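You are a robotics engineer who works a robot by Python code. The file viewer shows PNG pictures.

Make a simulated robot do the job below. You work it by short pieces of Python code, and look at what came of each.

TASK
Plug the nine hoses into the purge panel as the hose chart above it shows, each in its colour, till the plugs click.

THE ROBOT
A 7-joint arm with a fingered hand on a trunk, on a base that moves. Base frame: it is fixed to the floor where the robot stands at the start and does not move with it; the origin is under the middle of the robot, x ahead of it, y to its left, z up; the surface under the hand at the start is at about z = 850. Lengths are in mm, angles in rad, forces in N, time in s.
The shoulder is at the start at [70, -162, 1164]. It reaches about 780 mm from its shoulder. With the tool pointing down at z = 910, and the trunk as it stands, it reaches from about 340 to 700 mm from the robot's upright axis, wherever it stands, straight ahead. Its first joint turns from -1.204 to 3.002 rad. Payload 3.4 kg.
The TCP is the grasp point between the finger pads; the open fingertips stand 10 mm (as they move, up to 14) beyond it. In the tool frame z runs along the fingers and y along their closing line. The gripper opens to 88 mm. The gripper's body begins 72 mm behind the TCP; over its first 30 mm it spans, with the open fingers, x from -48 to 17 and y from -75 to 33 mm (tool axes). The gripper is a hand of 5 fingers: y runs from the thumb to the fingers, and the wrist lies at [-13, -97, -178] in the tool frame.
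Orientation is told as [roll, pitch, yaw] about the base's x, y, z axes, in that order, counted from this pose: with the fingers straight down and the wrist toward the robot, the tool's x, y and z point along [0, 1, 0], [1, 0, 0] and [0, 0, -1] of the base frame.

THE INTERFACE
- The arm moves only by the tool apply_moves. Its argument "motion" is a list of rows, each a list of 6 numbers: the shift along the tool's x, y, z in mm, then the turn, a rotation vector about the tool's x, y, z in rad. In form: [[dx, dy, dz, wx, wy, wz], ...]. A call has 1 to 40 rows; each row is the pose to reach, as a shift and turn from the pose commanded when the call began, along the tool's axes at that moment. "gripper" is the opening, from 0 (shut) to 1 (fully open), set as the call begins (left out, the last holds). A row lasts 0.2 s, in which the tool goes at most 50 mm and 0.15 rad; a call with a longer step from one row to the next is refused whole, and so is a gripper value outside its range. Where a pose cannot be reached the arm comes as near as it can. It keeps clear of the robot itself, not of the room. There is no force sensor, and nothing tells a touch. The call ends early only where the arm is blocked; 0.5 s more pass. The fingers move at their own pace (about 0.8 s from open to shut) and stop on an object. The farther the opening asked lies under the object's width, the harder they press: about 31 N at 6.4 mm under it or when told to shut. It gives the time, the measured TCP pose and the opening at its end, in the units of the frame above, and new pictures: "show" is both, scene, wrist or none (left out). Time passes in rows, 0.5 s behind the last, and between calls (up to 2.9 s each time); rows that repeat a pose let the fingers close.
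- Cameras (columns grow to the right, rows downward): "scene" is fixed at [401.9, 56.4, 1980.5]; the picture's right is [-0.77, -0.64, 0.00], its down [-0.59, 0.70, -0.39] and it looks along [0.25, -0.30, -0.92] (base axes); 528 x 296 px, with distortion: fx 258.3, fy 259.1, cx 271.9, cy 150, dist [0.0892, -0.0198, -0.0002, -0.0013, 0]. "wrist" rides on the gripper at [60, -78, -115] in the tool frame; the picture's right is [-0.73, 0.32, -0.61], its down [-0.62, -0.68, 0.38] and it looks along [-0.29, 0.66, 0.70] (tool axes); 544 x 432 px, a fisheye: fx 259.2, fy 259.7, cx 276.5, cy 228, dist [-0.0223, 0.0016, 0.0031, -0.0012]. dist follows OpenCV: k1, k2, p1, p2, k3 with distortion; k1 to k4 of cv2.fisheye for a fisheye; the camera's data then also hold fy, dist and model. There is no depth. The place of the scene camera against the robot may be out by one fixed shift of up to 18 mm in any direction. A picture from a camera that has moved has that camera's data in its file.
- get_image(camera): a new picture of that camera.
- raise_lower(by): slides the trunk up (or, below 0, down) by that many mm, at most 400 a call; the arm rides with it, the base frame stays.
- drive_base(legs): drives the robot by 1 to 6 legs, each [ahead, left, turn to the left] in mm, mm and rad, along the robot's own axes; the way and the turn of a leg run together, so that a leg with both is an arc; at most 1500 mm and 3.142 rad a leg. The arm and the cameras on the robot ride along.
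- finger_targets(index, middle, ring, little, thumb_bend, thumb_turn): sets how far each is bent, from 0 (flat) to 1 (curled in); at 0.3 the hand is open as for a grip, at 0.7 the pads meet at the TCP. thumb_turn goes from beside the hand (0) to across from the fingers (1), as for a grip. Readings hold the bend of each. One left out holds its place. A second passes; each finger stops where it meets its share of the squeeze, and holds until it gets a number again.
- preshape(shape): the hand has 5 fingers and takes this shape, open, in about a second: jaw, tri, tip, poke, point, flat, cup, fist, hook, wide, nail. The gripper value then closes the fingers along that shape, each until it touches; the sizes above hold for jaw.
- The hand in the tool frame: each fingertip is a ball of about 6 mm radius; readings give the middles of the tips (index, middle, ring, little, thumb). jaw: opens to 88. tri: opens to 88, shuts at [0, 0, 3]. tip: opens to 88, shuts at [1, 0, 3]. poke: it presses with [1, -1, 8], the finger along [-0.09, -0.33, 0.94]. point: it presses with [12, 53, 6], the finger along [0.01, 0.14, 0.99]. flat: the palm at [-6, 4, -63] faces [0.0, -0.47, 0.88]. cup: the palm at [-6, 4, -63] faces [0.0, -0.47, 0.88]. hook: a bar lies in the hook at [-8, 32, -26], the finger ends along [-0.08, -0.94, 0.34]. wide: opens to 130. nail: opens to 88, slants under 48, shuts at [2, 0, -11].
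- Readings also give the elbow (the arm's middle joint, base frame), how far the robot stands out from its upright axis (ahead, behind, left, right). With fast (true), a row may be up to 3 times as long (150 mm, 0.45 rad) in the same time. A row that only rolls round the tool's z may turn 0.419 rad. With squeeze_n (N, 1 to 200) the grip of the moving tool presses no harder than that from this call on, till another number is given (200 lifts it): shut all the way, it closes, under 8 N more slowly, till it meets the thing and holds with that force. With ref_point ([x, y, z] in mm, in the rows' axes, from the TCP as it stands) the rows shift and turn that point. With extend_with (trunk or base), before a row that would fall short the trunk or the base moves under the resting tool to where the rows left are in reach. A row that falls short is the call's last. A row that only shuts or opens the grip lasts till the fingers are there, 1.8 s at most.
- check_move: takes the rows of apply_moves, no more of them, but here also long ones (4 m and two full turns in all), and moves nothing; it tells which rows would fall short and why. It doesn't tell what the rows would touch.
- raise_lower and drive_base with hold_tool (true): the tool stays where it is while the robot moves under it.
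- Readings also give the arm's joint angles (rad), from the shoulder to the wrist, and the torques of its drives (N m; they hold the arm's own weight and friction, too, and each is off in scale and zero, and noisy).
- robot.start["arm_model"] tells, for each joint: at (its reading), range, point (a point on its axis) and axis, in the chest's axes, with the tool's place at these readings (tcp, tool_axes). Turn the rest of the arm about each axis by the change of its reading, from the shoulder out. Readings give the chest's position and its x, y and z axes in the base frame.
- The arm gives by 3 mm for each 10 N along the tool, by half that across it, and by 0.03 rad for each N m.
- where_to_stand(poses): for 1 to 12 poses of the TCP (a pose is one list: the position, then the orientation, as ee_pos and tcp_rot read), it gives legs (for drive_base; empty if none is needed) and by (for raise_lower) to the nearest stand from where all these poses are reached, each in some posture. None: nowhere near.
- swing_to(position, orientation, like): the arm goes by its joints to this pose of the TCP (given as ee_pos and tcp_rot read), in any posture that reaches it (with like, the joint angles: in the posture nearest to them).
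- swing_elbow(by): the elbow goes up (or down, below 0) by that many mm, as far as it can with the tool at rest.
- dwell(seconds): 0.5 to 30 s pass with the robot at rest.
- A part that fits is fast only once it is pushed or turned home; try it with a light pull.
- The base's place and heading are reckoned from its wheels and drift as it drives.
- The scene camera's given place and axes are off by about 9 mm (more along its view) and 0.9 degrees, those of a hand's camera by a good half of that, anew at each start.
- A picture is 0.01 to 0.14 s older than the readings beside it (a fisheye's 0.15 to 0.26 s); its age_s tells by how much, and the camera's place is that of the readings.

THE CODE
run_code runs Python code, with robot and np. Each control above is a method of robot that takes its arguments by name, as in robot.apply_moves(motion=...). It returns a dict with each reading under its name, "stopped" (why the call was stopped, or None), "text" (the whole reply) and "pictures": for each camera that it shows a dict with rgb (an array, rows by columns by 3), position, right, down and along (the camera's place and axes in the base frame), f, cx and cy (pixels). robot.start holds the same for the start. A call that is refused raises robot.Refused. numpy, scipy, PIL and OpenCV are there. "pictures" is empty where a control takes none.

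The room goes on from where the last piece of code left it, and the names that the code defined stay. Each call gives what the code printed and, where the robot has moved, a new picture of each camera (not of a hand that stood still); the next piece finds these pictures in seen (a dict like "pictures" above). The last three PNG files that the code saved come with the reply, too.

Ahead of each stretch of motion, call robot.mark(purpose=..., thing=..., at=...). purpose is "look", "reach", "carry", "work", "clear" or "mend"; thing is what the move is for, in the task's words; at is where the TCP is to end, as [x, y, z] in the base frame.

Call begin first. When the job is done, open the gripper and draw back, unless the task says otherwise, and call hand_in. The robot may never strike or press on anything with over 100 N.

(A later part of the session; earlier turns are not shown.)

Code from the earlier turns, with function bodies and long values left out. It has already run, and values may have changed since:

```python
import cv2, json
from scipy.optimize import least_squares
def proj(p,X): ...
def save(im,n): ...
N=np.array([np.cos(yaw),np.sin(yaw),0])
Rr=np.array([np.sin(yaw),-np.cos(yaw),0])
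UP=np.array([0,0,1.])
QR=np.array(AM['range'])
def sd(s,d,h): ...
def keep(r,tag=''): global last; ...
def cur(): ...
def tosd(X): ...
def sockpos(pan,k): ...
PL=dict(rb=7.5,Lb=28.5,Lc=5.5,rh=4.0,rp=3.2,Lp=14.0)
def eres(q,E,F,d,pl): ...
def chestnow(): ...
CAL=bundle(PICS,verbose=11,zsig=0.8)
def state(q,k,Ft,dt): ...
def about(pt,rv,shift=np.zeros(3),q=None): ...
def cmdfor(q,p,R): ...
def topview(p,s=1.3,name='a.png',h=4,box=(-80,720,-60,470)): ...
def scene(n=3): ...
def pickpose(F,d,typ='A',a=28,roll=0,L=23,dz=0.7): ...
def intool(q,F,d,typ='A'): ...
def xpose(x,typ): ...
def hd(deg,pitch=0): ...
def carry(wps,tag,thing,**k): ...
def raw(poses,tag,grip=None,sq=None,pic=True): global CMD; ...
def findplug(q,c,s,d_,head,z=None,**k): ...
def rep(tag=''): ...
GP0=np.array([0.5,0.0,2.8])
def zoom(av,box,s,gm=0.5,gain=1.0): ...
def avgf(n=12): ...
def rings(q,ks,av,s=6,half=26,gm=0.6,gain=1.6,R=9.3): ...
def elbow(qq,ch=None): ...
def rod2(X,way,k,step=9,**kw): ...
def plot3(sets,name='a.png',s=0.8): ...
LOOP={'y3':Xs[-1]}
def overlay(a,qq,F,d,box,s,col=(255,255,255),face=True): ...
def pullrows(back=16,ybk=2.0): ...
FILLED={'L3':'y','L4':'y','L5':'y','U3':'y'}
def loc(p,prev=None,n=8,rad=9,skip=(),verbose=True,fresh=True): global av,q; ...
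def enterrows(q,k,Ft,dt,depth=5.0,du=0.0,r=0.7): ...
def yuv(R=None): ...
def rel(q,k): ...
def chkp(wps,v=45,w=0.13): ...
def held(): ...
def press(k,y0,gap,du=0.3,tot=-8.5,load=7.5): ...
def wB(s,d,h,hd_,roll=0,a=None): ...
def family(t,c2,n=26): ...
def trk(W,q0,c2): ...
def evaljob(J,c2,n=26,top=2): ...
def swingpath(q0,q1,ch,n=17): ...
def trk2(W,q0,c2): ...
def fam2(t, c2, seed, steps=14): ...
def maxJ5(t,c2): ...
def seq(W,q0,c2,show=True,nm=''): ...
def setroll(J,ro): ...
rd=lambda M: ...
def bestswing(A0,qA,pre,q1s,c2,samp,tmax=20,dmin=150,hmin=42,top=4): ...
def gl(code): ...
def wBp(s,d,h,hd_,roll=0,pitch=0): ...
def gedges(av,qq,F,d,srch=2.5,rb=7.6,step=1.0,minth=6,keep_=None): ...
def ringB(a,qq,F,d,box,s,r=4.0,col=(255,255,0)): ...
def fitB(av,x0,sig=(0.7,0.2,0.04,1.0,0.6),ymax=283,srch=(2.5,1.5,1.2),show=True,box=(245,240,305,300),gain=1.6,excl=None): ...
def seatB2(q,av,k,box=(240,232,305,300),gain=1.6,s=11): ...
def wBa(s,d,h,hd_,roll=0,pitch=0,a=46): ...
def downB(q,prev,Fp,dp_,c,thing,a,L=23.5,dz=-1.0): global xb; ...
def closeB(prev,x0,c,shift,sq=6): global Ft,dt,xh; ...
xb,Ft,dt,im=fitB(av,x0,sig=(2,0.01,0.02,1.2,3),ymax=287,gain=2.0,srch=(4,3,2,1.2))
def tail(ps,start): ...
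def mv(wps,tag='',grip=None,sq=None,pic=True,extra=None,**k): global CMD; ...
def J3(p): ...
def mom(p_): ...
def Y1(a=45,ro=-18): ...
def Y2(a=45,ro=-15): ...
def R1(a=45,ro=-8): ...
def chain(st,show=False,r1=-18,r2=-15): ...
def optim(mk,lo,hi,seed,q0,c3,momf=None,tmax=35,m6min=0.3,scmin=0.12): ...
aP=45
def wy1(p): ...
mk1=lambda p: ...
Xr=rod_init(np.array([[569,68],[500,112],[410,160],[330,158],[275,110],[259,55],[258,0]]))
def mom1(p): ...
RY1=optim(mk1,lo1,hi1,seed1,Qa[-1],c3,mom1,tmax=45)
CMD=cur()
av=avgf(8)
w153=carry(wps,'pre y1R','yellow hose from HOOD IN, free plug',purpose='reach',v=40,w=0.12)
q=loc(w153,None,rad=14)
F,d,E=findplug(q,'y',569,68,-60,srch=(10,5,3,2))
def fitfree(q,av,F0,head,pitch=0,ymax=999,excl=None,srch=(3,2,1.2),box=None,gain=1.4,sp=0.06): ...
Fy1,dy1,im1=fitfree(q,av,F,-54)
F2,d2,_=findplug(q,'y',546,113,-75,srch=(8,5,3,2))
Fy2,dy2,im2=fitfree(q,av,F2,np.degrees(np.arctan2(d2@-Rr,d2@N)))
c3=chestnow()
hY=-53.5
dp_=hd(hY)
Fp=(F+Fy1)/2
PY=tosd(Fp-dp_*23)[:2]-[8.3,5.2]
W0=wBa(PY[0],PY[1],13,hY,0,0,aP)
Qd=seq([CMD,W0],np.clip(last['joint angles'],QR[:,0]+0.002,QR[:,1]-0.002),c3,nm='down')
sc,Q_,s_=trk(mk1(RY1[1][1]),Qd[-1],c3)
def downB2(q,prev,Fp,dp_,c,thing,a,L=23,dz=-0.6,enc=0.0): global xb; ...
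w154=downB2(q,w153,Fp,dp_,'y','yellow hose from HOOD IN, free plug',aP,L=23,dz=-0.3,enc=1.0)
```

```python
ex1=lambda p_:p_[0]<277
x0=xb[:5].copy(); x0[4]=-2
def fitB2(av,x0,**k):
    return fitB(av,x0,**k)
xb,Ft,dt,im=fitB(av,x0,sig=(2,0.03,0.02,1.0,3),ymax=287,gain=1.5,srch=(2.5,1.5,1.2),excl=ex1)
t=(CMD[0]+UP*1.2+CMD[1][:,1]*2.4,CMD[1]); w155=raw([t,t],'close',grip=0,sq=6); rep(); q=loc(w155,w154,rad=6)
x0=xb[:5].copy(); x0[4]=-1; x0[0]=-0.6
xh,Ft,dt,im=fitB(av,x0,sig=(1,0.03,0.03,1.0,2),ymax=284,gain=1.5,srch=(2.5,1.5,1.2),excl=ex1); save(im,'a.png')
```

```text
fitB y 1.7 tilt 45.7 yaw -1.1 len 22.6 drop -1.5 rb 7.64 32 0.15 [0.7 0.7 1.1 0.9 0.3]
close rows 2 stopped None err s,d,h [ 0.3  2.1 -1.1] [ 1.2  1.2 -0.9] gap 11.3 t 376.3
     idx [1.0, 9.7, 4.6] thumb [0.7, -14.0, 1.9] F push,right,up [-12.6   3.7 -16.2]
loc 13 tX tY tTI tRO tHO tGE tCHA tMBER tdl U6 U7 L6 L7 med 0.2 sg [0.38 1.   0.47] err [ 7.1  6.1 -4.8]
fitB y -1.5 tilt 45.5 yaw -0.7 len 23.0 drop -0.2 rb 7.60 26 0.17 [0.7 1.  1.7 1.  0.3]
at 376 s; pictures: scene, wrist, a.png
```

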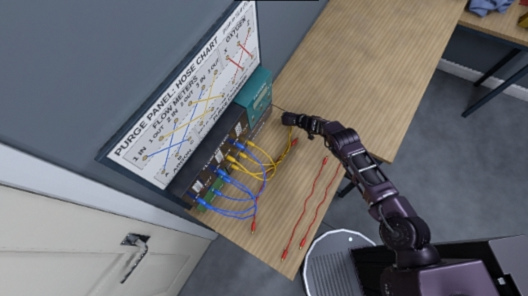

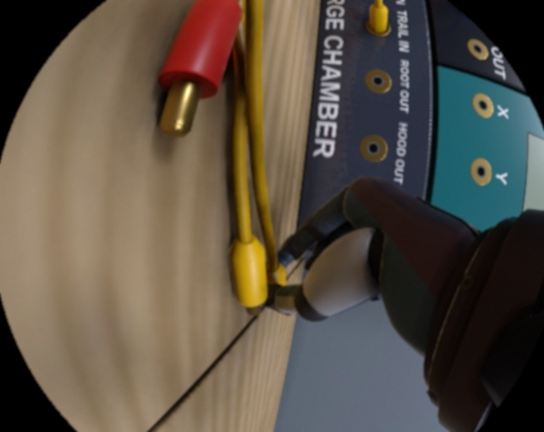

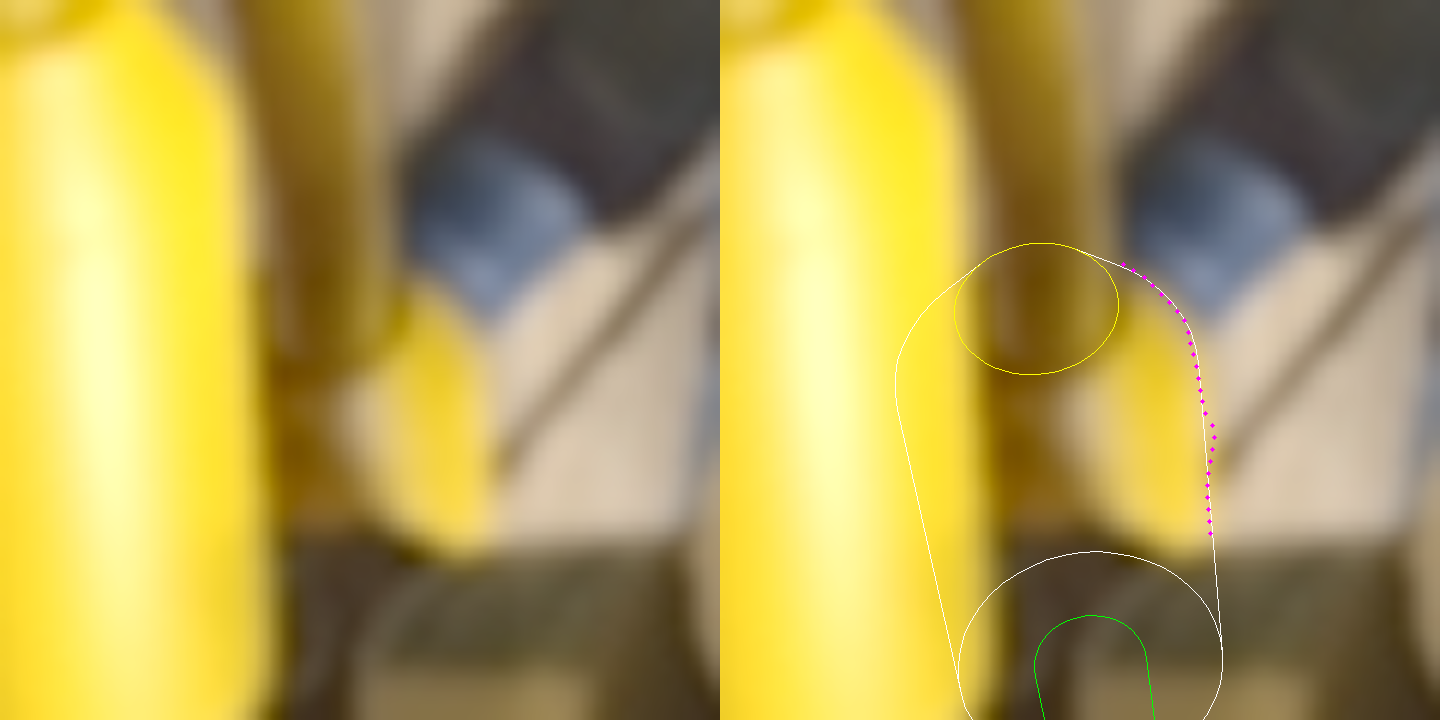

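```python
XB=xh[:5].copy(); FT0=np.array(last['fingertips']); PY=tosd(CMD[0]+CMD[1]@GP0)[:2]; qn=np.array(last['joint angles']); c3=chestnow()
def wy1(p): return [(PY[0]-15,PY[1]+13,55,hY+p[0],0,2),(420,p[1],p[2],p[3],p[4],p[5]),(275,p[6],p[7],p[8],p[9],p[10]),(130,p[11],p[12],p[13],p[14],p[15]),(62,72,186,-2,0.5*(p[14]+p[16]),3),(55,48,163,0,p[16],0),(55,14,166,0,p[16],0)]
mk1=lambda p:[CMD]+[wBa(*j,aP) for j in wy1(p)]
lo1=[-8,160,100,-70,-25,0,185,150,-50,-30,0,130,195,-22,-30,0,-16]; hi1=[5,210,170,-35,5,20,220,215,-15,5,24,175,225,-2,-5,18,-8]
RY1=optim(mk1,lo1,hi1,np.clip(RY1[1][1],lo1,hi1),qn,c3,mom1,tmax=40)
WP=mk1(RY1[0][1]); r=chkp(WP[1:])
Xs,M=rod2(Xr,[(PY[0],PY[1],7.4,hY,0)]+[j[:4]+(j[5],) for j in wy1(RY1[0][1])[:-1]],'L4',step=12,ell=120,mu=0.35,mp=60); print(M[::5].round(1).tolist())
plot3([(Xs[i],(200-int(200*i/len(Xs)),)*2+(0,)) for i in range(0,len(Xs),9)]+[(Xs[-1],(0,0,0)),(LOOP['b1'],(0,160,255)),(LOOP['y3'],(255,0,0))],s=0.7)
```

```text
49
5.8 [3.0, 160.0, 119.0, -44.0, 5.0, 0.0, 191.0, 178.0, -34.0, -21.0, 5.0, 130.0, 195.0, -18.0, -13.0, 18.0, -8.0] [ 0.75  1.08 -0.69  1.37  1.1  -0.75 -1.02] step,J6,mom,margin [0.35 0.44 5.84 0.14]
5.8 [4.0, 162.0, 115.0, -45.0, 3.0, 0.0, 190.0, 179.0, -37.0, -23.0, 6.0, 130.0, 195.0, -17.0, -14.0, 16.0, -8.0] [ 0.76  1.09 -0.7   1.37  1.11 -0.74 -1.02] step,J6,mom,margin [0.32 0.44 5.84 0.14]
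17 every row is in reach
fingertips at the last pose, as now bent (base frame): [[743.0, 49.0, 1012.0], [719.0, 38.0, 1050.0], [724.0, 38.0, 1065.0], [727.0, 39.0, 1076.0], [747.0, 26.0, 1017.0]]
[[-1.6, -0.9], [-1.4, -1.0], [-1.1, -3.7], [-1.6, -4.7], [-1.5, -4.5], [-1.2, -4.5], [-0.5, -4.9], [-0.2, -5.6], [-0.7, -5.7], [-1.2, -4.9], [-1.7, -4.7], [-2.3, -5.4], [-1.7, -5.1]]
at 376 s; pictures: scene, wrist, a.png
```

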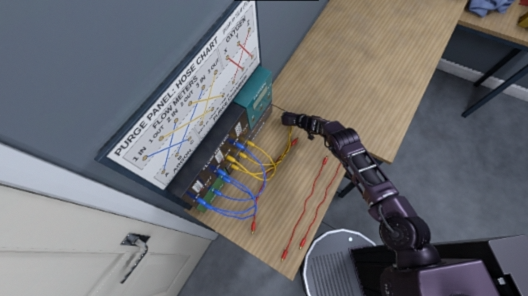

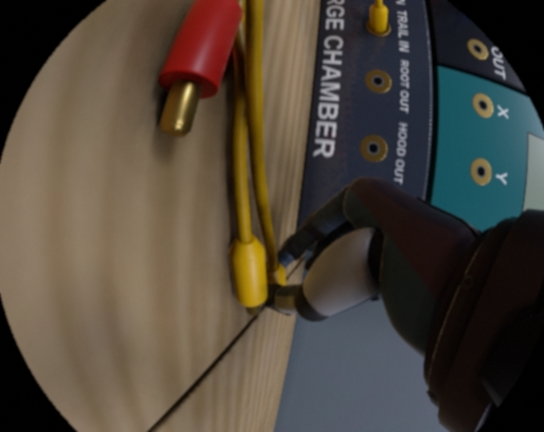

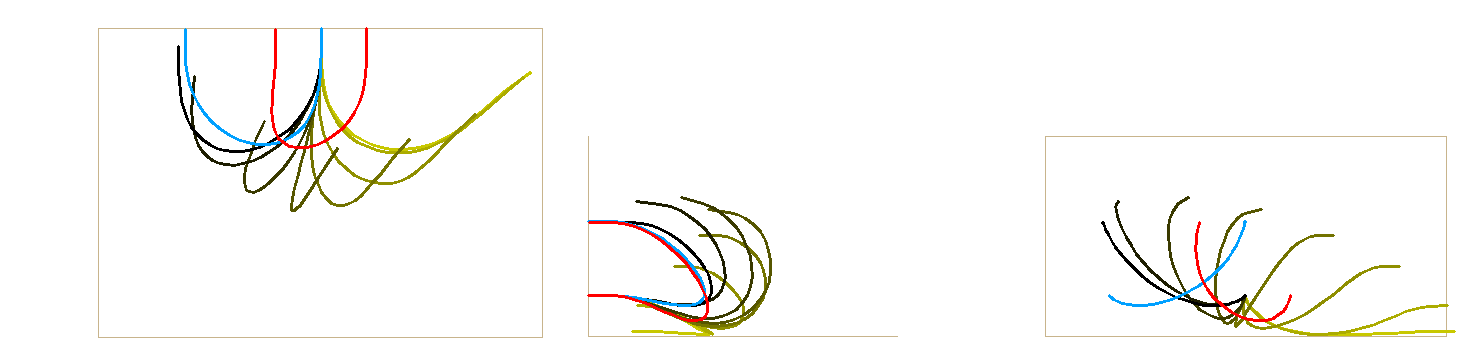

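```python
w156=carry(WP[1:-1],'pre U1','yellow hose from HOOD IN to socket 1 OUT',v=34,w=0.1,sq=14,grip=0)
FREE=last; rep()
q=loc(w156,None,rad=16); rel(q,'U1')
x0=XB.copy(); x0[1]-=0.15
xh,Ft,dt,im=fitB(av,x0,sig=(0.7,0.2,0.04,1.0,1.0),srch=(3.5,2.5,1.5,1.2)); state(q,'U1',Ft,dt); save(im,'a.png')
```

```text
settling [0.27, 0.49, 0.38, 0.15, 0.36, 0.24, 0.11, 0.3, 0.28, 0.09, 0.7, 0.43]
pre U1 rows 24 stopped None err [ 1.1 -0.9 -1.5] 0.009 q [0.599, 1.136, -0.597, 1.569, 0.962, -0.773, -0.829] t 382.2
     idx [0.7, 9.1, 3.5] thumb [-0.3, -12.9, 1.7] F push,right,up [0. 0. 0.]
loc 4 t2IN tB tRI tON med 0.06 sg [0.32 0.84 0.29] err [ 6.2  0.7 -4. ]
(y,out,u) index [13.1 48.2 -5.1] thumb [-8.9 49.1 -3. ] mid [ 2.1 48.7 -4. ] centre [ 4.  48.7 -4.4]
fitB y -1.8 tilt 35.1 yaw 0.3 len 23.0 drop 0.1 rb 8.16 46 0.08 [0.5 1.9 2.4 0.7 0.4]
U1 tip (right,out,up) [-2.  12.3  1.6] face [-1.8 26.1 -0.8] dir deg right,up [-0.9  9.9]
at 386 s; pictures: scene, wrist, a.png
```

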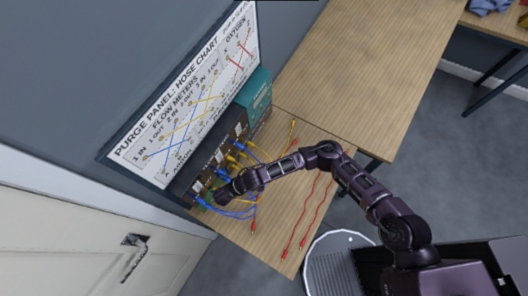

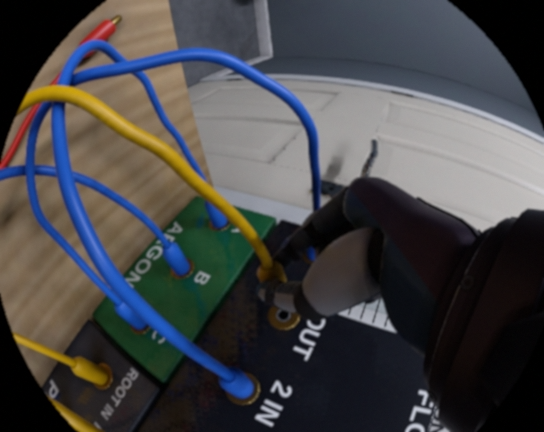

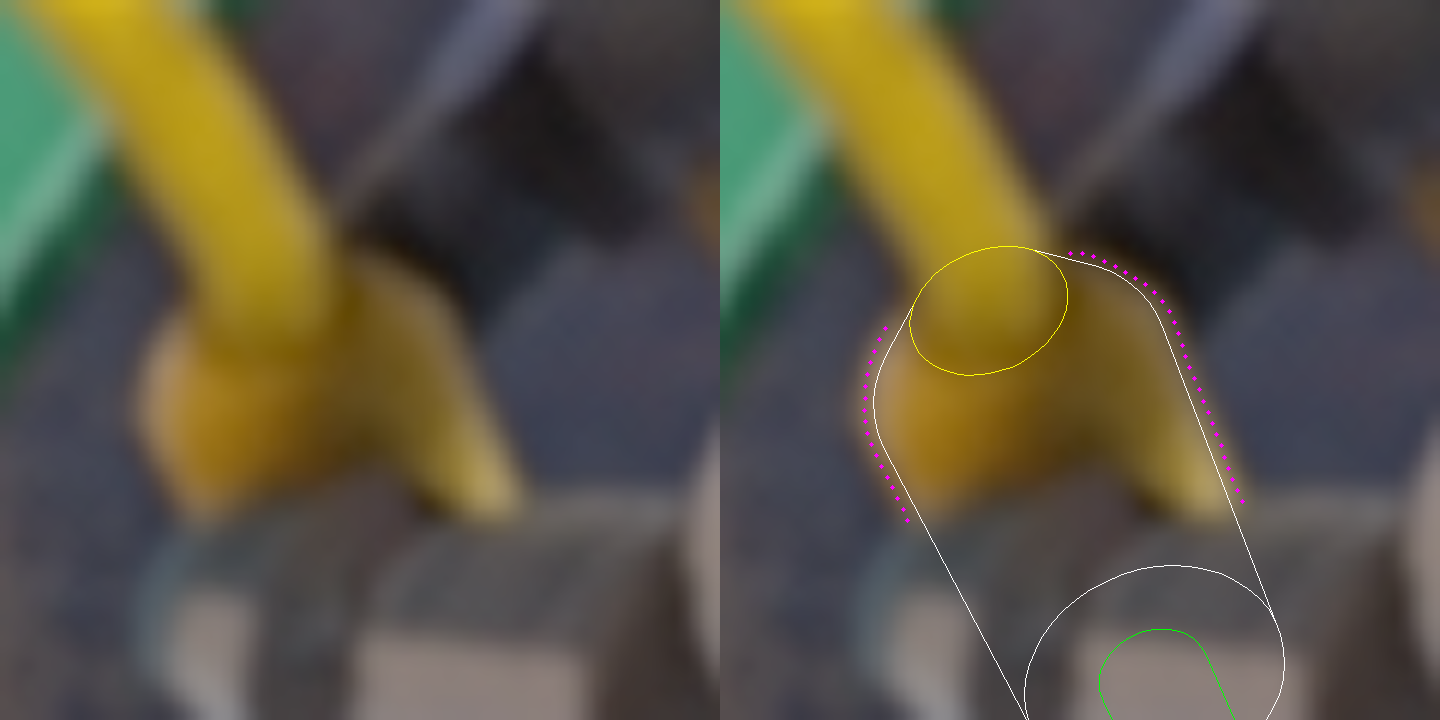

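```python
av=avgf(8); xh2,Ft,dt,im=fitB(av,xh,sig=(0.7,0.2,0.04,1.0,1.0),srch=(2.5,1.5,1.2))
box=(205,355,275,425); a=zoom(av,box,9,0.6,1.5); S2=sockpos(CAL['pan'],'U2')
save(np.hstack([rings(q,['U1'],av,s=12,half=26)[:624,:624],a[:624],ringB(overlay(a,q,S2,N,box,9),q,S2,N,box,9)[:624]]),'a.png')
```

```text
fitB y -1.9 tilt 36.6 yaw -0.2 len 22.7 drop 0.2 rb 8.22 47 0.08 [0.5 1.7 2.2 0.7 0.4]
at 387 s; pictures: a.png
```

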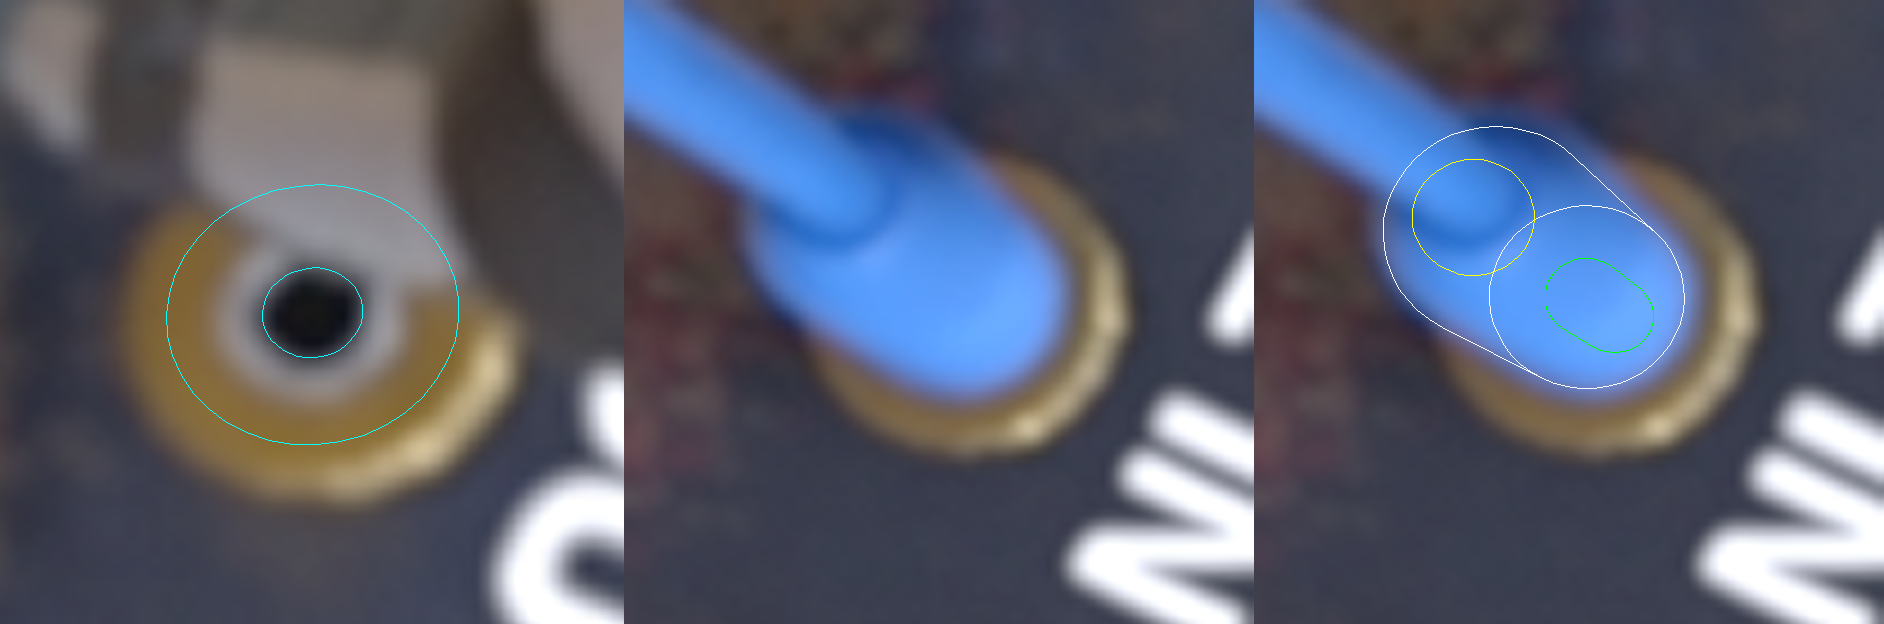

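```python
xh=np.array([-1.6,np.radians(35.8),np.radians(1.0),22.9,0.15]); Ft,dt=xpose(xh,'B'); state(q,'U1',Ft,dt)
robot.mark(purpose='work',thing='yellow plug into socket 1 OUT',at=[float(v) for v in CMD[0]+N*28])
w157=raw(enterrows(q,'U1',Ft,dt,depth=5.0),'enter U1'); rep()
FILLED['U1']='y'
q=loc(w157,w156); rel(q,'U1'); xh,Ft,dt,im=fitB(av,xh,sig=(0.7,0.15,0.03,0.7,0.5)); state(q,'U1',Ft,dt); save(im,'a.png')
```

```text
U1 tip (right,out,up) [-2.7 12.3  1. ] face [-2.3 26.1 -1.2] dir deg right,up [-1.5  9.1]
enter U1 rows 6 stopped None err s,d,h [ 2.7  2.6 -1.4] [ 2.5  1.6 -3.5] gap 8.2 t 388.4
     idx [0.7, 9.1, 3.5] thumb [1.4, -12.9, 3.3] F push,right,up [5.4 0.5 0.3]
loc 4 t2IN tB tC tRI med 0.04 sg [0.24 0.93 0.28] err [ 6.8  3.7 -3.5]
(y,out,u) index [ 9.9 33.7 -6. ] thumb [-12.1  34.5  -6.2] mid [-1.1 34.1 -6.1] centre [ 0.8 34.1 -5.3]
fitB y -1.8 tilt 34.2 yaw 1.8 len 22.6 drop 0.4 rb 8.14 47 0.1 [0.4 1.7 1.9 0.6 0.3]
U1 tip (right,out,up) [-0.1 -1.9  1. ] face [ 0.7 11.8 -1.5] dir deg right,up [-3.  10.2]
at 388 s; pictures: scene, wrist, a.png
```

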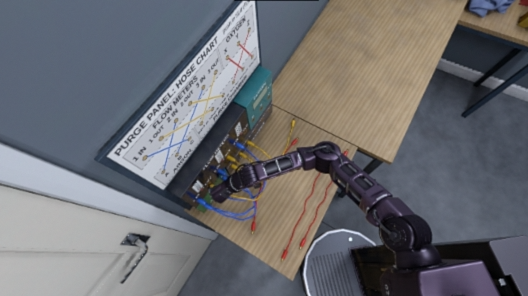

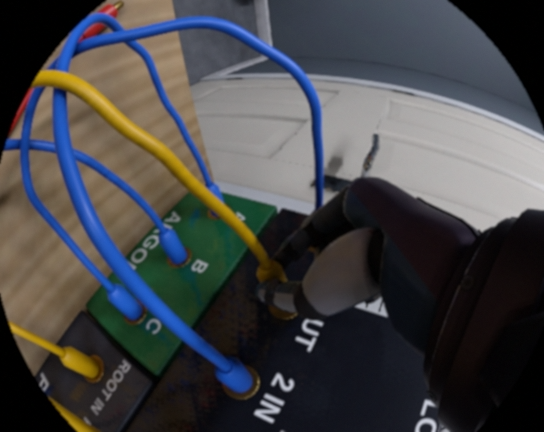

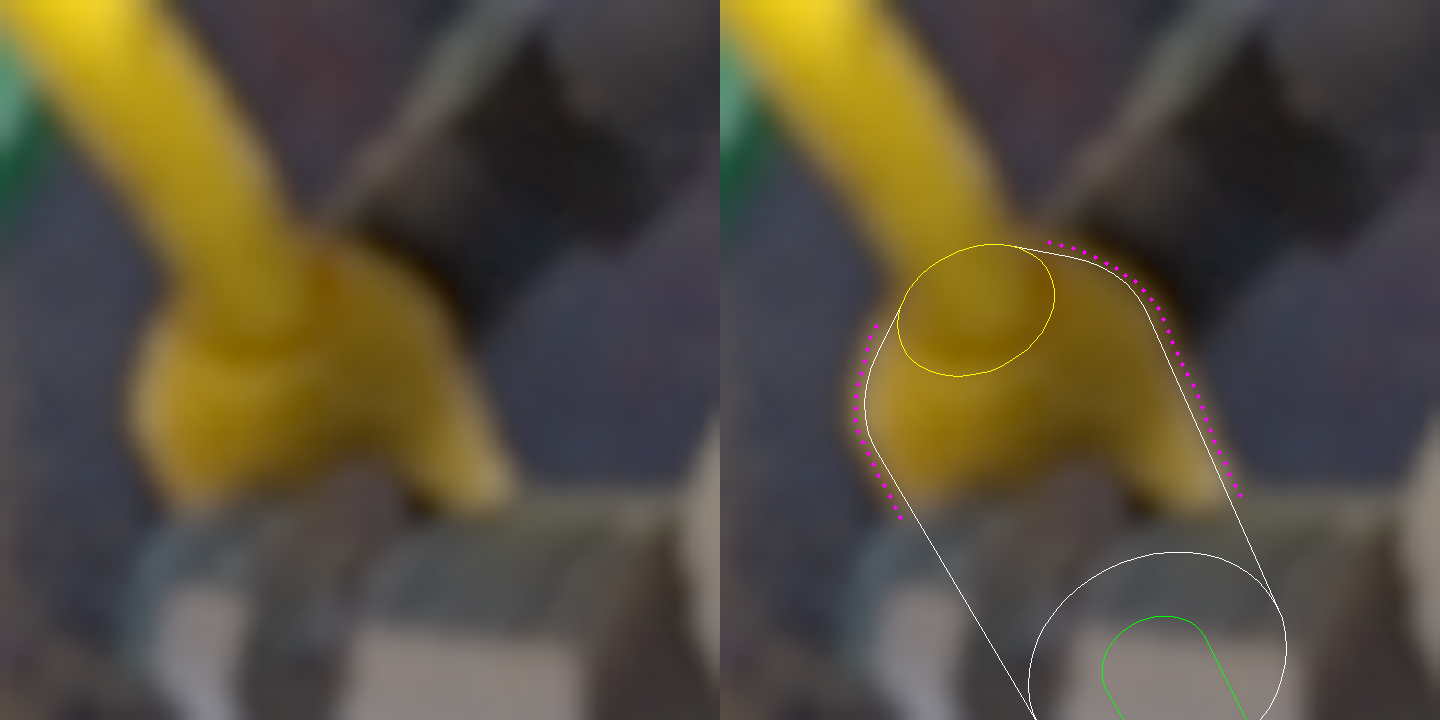

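```python
import inspect
print(GP0,PL,xh,FILLED)
rel(q,'U1'); state(q,'U1',Ft,dt); rep()
save(zoom(av,(140,140,400,340),4,0.6,1.5),'a.png')
```

```text
[0.5 0.  2.8] {'rb': 7.7, 'Lb': 28.5, 'Lc': 5.5, 'rh': 4.0, 'rp': 3.2, 'Lp': 14.0} [-1.844  0.597  0.032 22.616  0.402  8.139] {'L3': 'y', 'L4': 'y', 'L5': 'y', 'U3': 'y', 'U4': 'b', 'L1': 'b', 'L2': 'b', 'L0': 'b', 'U0': 'b', 'U2': 'b', 'U1': 'y'}
(y,out,u) index [ 9.9 33.7 -6. ] thumb [-12.1  34.5  -6.2] mid [-1.1 34.1 -6.1] centre [ 0.8 34.1 -5.3]
U1 tip (right,out,up) [-0.1 -1.9  1. ] face [ 0.7 11.8 -1.5] dir deg right,up [-3.  10.2]
     idx [0.7, 9.1, 3.5] thumb [1.4, -12.9, 3.3] F push,right,up [5.4 0.5 0.3]
at 388 s; pictures: a.png
```

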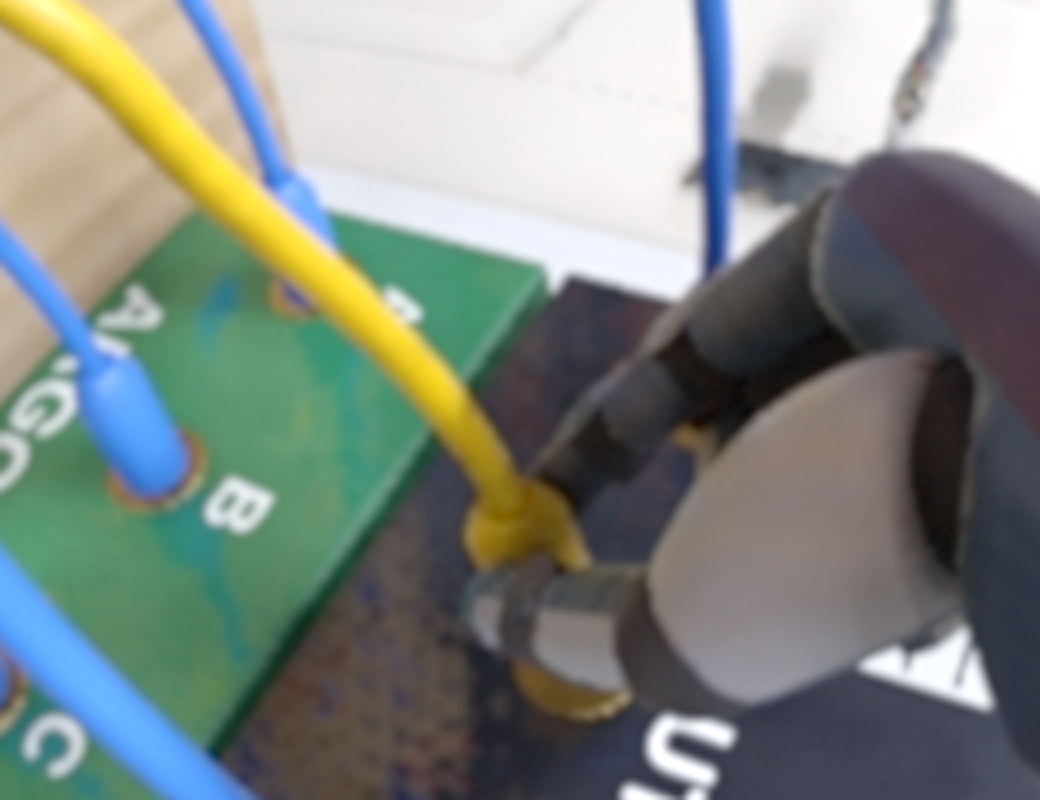

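```python
yv,uv=yuv(); Pn=q['tp']+q['tR']@GP0
ax=np.cross(CMD[1][:,2],N); ax=yv*np.sign(ax@yv)
rs=[]
for u,ur in zip((0.2,0.45,0.7,0.9,1,1),(0,0.1,0.35,0.7,1,1)):
    rs.append(about(Pn,ax*np.radians(5.0)*ur,(uv*5.5-yv*0.8)*u+N*2.0*u**1.3,q))
robot.mark(purpose='work',thing='yellow plug into 1 OUT',at=[float(a) for a in rs[-1][0]+N*12])
w158=raw(rs,'square U1'); loc(w158,w157,rad=6); rep(); rel(q,'U1')
x0=np.array(xh[:5]); x0[1]=np.radians(47)
xh,Ft,dt,im=fitB(av,x0,sig=(0.7,0.15,0.04,1.0,0.6),srch=(3,2,1.2)); state(q,'U1',Ft,dt); save(im,'a.png')
save(zoom(av,(140,140,400,340),4,0.6,1.5),'b.png')
```

```text
square U1 rows 6 stopped None err s,d,h [ 0.9  0.1 -2.1] [ 2.   1.2 -3.4] gap 8.3 t 390.0
loc 5 t2IN tB tC tRI tm1l med 0.08 sg [0.18 0.8  0.28] err [ 6.9  2.  -4.1]
     idx [0.7, 9.1, 3.5] thumb [1.4, -13.1, 2.2] F push,right,up [ 6.3  2.5 -1.2]
(y,out,u) index [ 9. 30. -1.] thumb [-13.2  31.5  -0.7] mid [-2.1 30.7 -0.9] centre [-0.1 30.4 -0.4]
fitB y -1.9 tilt 45.4 yaw 2.0 len 21.9 drop 0.8 rb 8.15 44 0.13 [0.5 1.5 2.1 0.9 0.3]
U1 tip (right,out,up) [ 0.7 -5.4  1.3] face [1.3 8.6 0.4] dir deg right,up [-2.2  3.6]
at 390 s; pictures: scene, wrist, a.png, b.png
```

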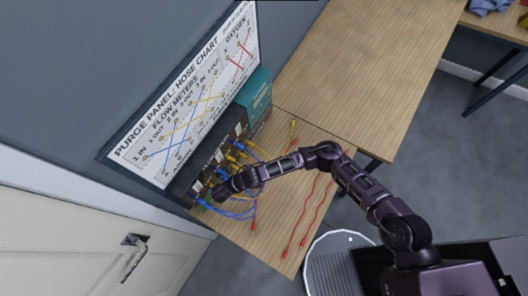

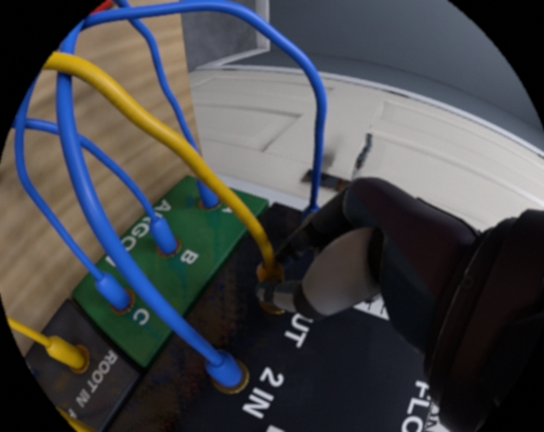

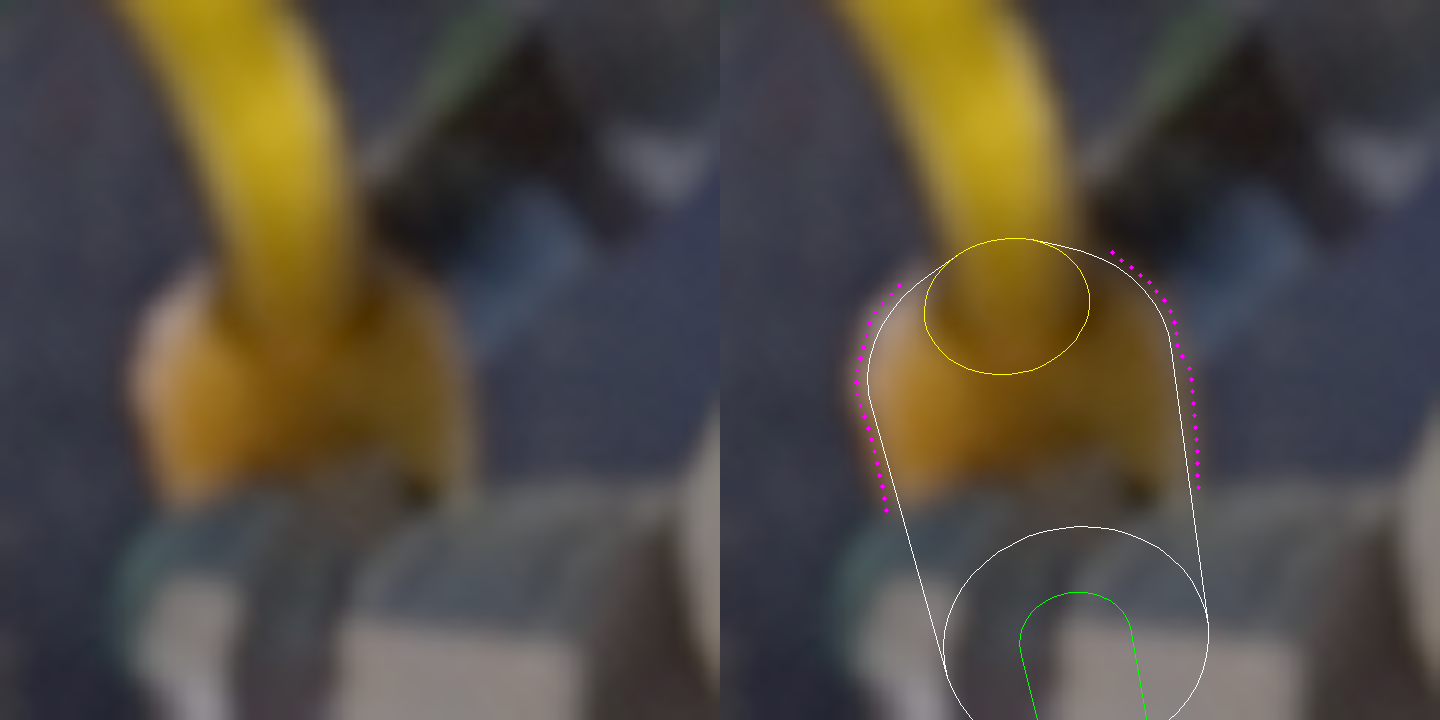

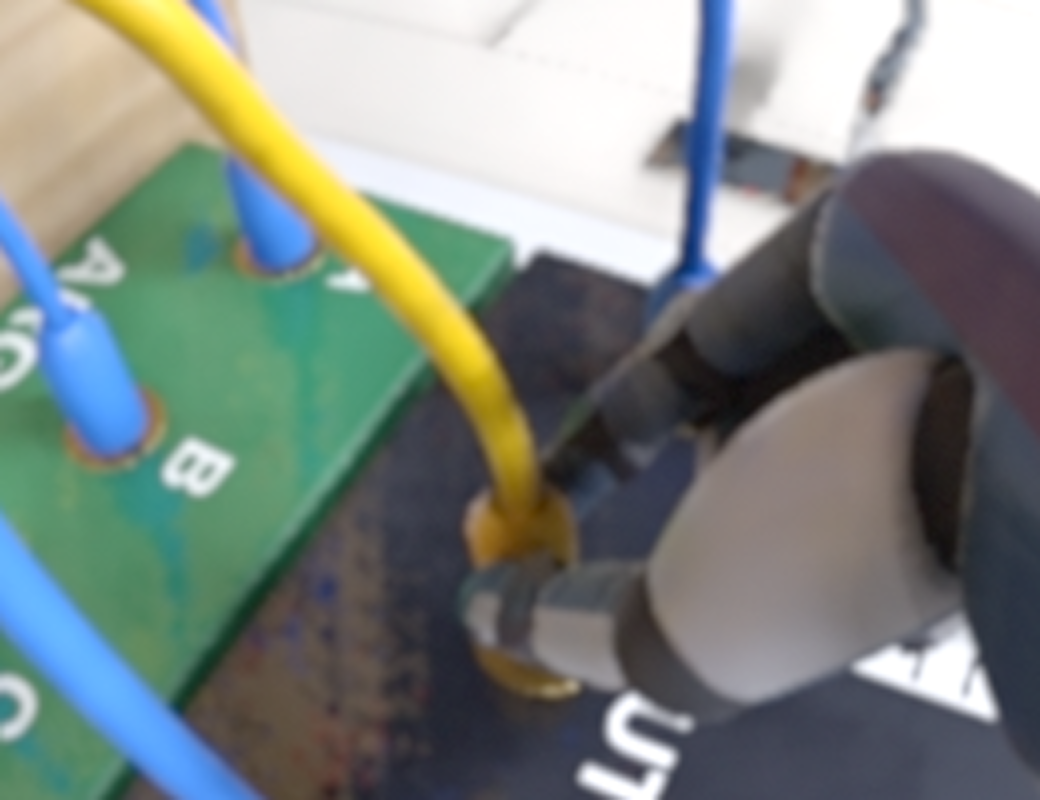

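```python
w159=press('U1',-0.1,7.4,du=0.8,tot=-8)
if w159 is not None:
    loc(w159,w158,rad=8); rel(q,'U1'); save(seatB2(q,av,'U1'),'a.png')
```

```text
firm rows 4 stopped None err s,d,h [ 1.5  2.1 -1.3] None gap 8.3 t 391.2
     idx [0.7, 9.1, 3.5] thumb [1.1, -12.9, 2.0] F push,right,up [ 9.6  2.2 -0.8]
squeeze rows 3 stopped None err s,d,h [-0.1  3.7 -1.6] None gap 8.3 t 392.2
     idx [0.9, 11.2, 3.0] thumb [0.7, -8.5, 2.1] F push,right,up [ 5.3 -0.1 -2.2]
push U1 rows 11 stopped None err s,d,h [-2.2  7.6 -1.7] [-1.8  9.2 -2.3] gap 9.0 t 394.7
     idx [1.6, 12.4, 4.4] thumb [1.4, -8.4, 1.6] F push,right,up [14.1 -2.3 -3.4]
loc 6 t2IN tA tB tC tRI tm1l med 0.1 sg [0.13 0.74 0.18] err [ 3.7  8.2 -3.9]
(y,out,u) index [ 7.6 21.3 -0.9] thumb [-13.2  23.2   1.2] mid [-2.8 22.3  0.1] centre [-4.8 21.7  1. ]
at 395 s; pictures: scene, wrist, a.png
```

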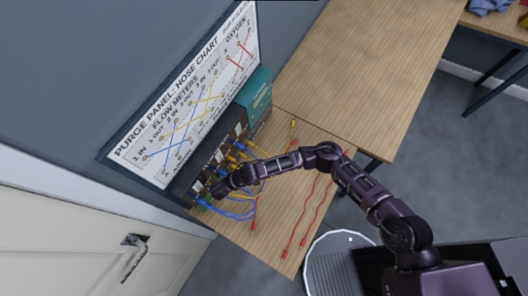

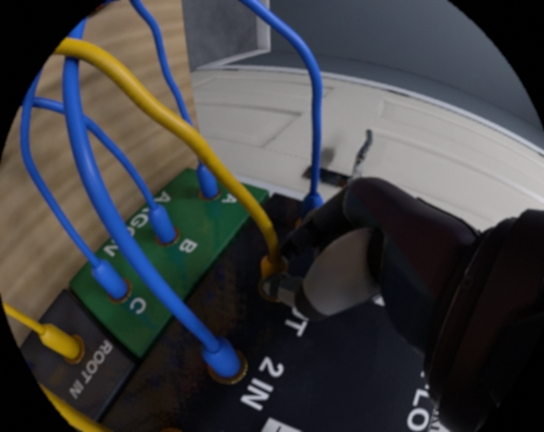

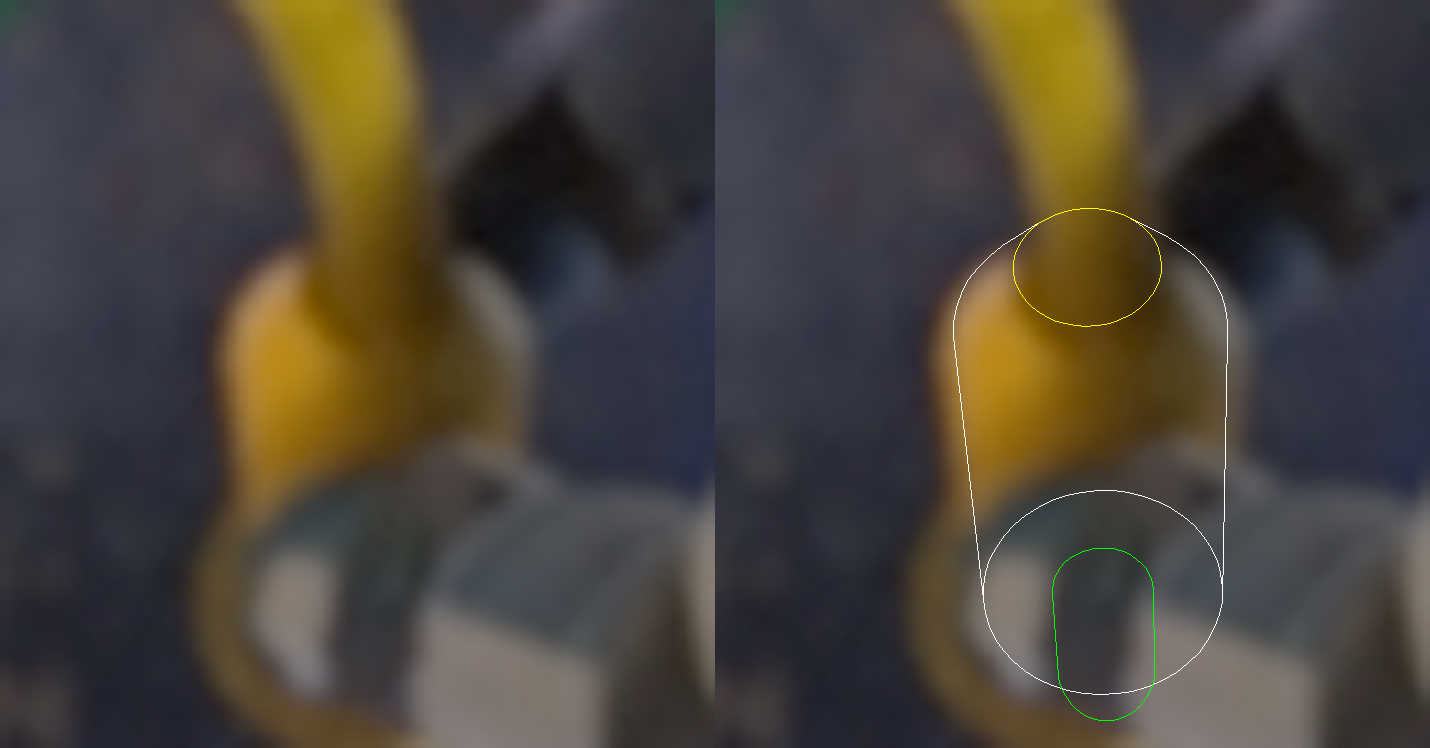

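```python
rs=pullrows(14,3.5); robot.mark(purpose='work',thing='light pull on yellow plug in 1 OUT',at=[float(a) for a in rs[-1][0]])
w160=raw(rs+[rs[-1]],'pull U1'); rep(); loc(w160,w159,rad=8); rel(q,'U1'); save(seatB2(q,av,'U1'),'a.png')
```

```text
pull U1 rows 4 stopped None err s,d,h [ 2.4 -4.1 -2.4] [ 3.5 -2.1 -3.6] gap 8.8 t 395.6
     idx [1.0, 11.3, 4.6] thumb [-1.8, -7.8, 1.0] F push,right,up [-4.4 -0.6 -1.6]
loc 6 t2IN tA tB tC tRI tm1l med 0.16 sg [0.15 0.77 0.21] err [ 7.5 -3.3 -4.5]
(y,out,u) index [ 6.3 23.2 -1.6] thumb [-12.8  24.2   2.8] mid [-3.2 23.7  0.6] centre [-5.  24.3 -0.1]
at 396 s; pictures: scene, wrist, a.png
```

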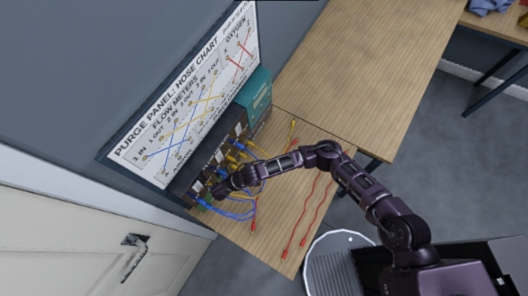

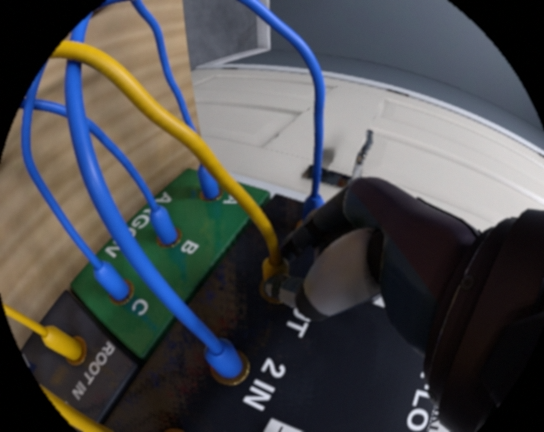

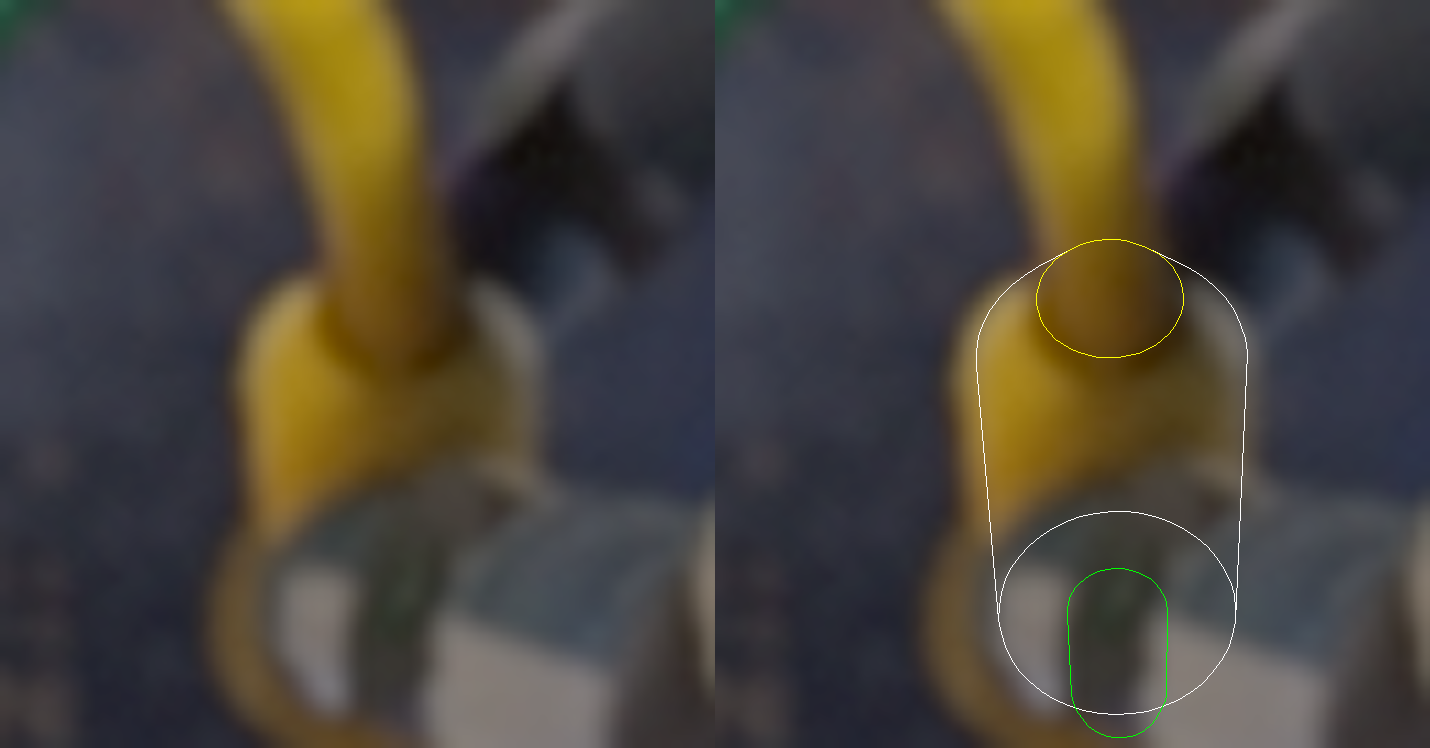

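```python
sc_=scene(); tv=topview(sc_,1.6); save(tv,'a.png'); print(tv.shape)
```

```text
(848, 1280, 3)
at 396 s; pictures: a.png
```

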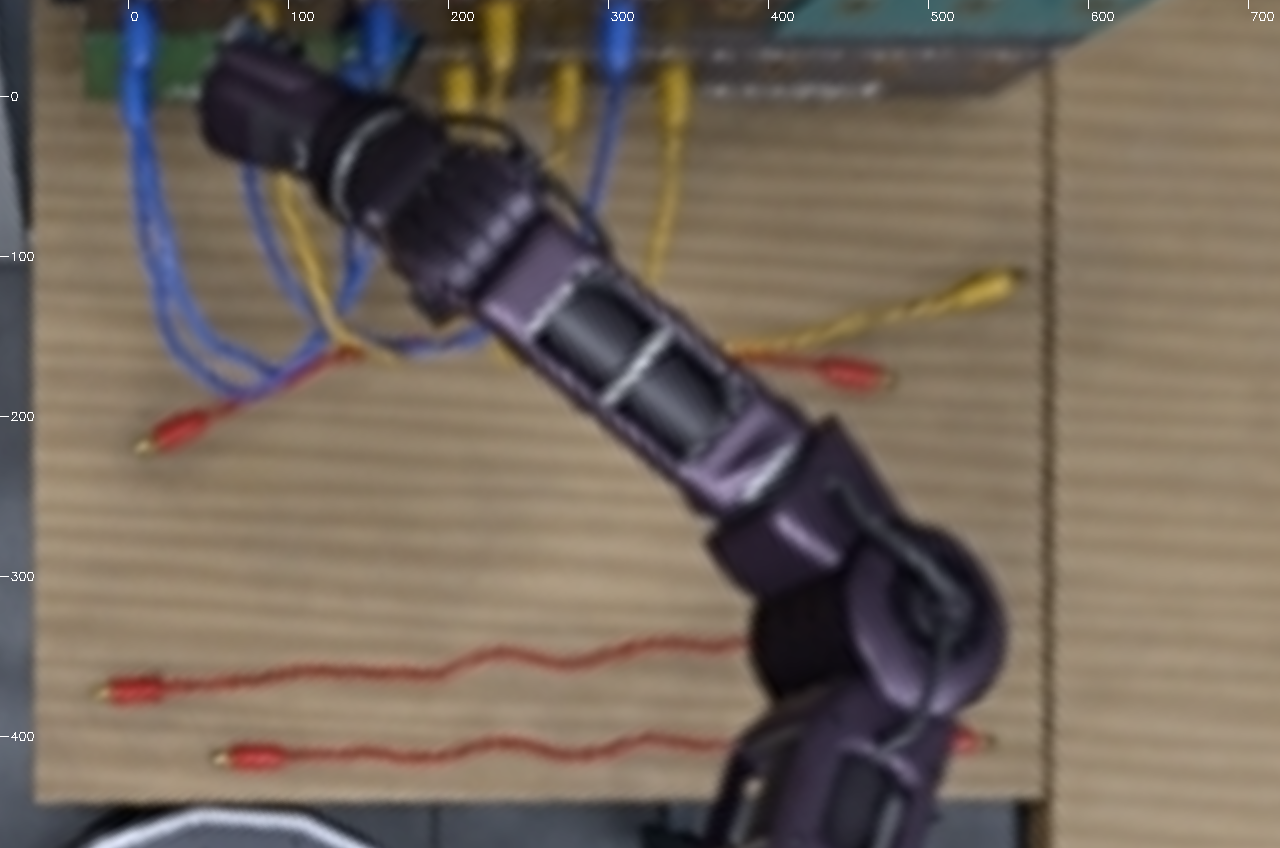

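```python
yv,uv=yuv(); sh=N*4+yv*3.5
c0,R0=CMD[0]+sh,CMD[1]
ret=(c0+uv*26-N*16,R0)
hov=wBa(520,116,52,-71,0,0,45)
W=[(c0,R0),ret,wBa(100,95,225,-8,-8,0,47),wBa(380,150,200,-50,-6,0,45),wBa(505,122,100,-69,0,0,45),hov]
Q_=seq(W,last['joint angles'],chestnow(),nm='reach y2'); print(Q_[::3].round(2))
Q2=seq([hov]+Y2(45,-12),Q_[-1],chestnow(),nm='y2'); print(Q2.round(2))
chkp(W)
```

```text
reach y2 0.41 end [0.91, 1.65, -2.01, 1.33, -0.15, -0.54, 1.6] step 0.24 |J6|min 0.54 worst joint 4 [428. 396. 405.]
[[ 0.6   1.14 -0.6   1.51  0.97 -0.69 -0.92]
 [ 0.45  1.45 -0.52  1.95  0.83 -0.84 -0.36]
 [ 0.47  1.83 -0.86  2.09  0.56 -0.68  0.31]
 [ 0.63  2.02 -1.24  2.08  0.37 -0.63  0.66]
 [ 0.79  2.03 -1.55  1.91  0.2  -0.6   0.91]
 [ 0.94  1.78 -1.91  1.48 -0.05 -0.55  1.36]]
   y2 0.5 end [0.68, 1.6, -1.16, 1.09, -0.43, 0.57, 0.79] step 0.26 |J6|min 0.0 worst joint 3 [410. 376. 409.]
[[ 0.91  1.65 -2.01  1.33 -0.15 -0.54  1.6 ]
 [ 0.8   1.49 -2.06  1.16 -0.16 -0.56  1.81]
 [ 0.85  1.6  -2.    1.31 -0.11 -0.61  1.62]
 [ 0.86  1.72 -1.89  1.48 -0.1  -0.63  1.42]
 [ 0.84  1.82 -1.78  1.62 -0.09 -0.63  1.23]
 [ 0.81  1.88 -1.67  1.73 -0.07 -0.61  1.07]
 [ 0.77  1.92 -1.6   1.78 -0.07 -0.56  0.97]
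 [ 0.75  1.95 -1.54  1.81 -0.09 -0.47  0.9 ]
 [ 0.73  1.96 -1.48  1.81 -0.11 -0.37  0.85]
 [ 0.7   1.97 -1.43  1.79 -0.14 -0.26  0.8 ]
 [ 0.68  1.96 -1.38  1.76 -0.18 -0.14  0.75]
 [ 0.65  1.93 -1.33  1.69 -0.21  0.    0.72]
 [ 0.6   1.86 -1.26  1.56 -0.25  0.18  0.72]
 [ 0.64  1.74 -1.25  1.35 -0.23  0.39  0.66]
 [ 0.68  1.6  -1.16  1.09 -0.43  0.57  0.79]]
15 every row is in reach
fingertips at the last pose, as now bent (base frame): [[734.0, -431.0, 900.0], [706.0, -409.0, 943.0], [708.0, -415.0, 957.0], [709.0, -419.0, 967.0], [717.0, -440.0, 904.0]]
at 396 s; pictures: scene, wrist
```

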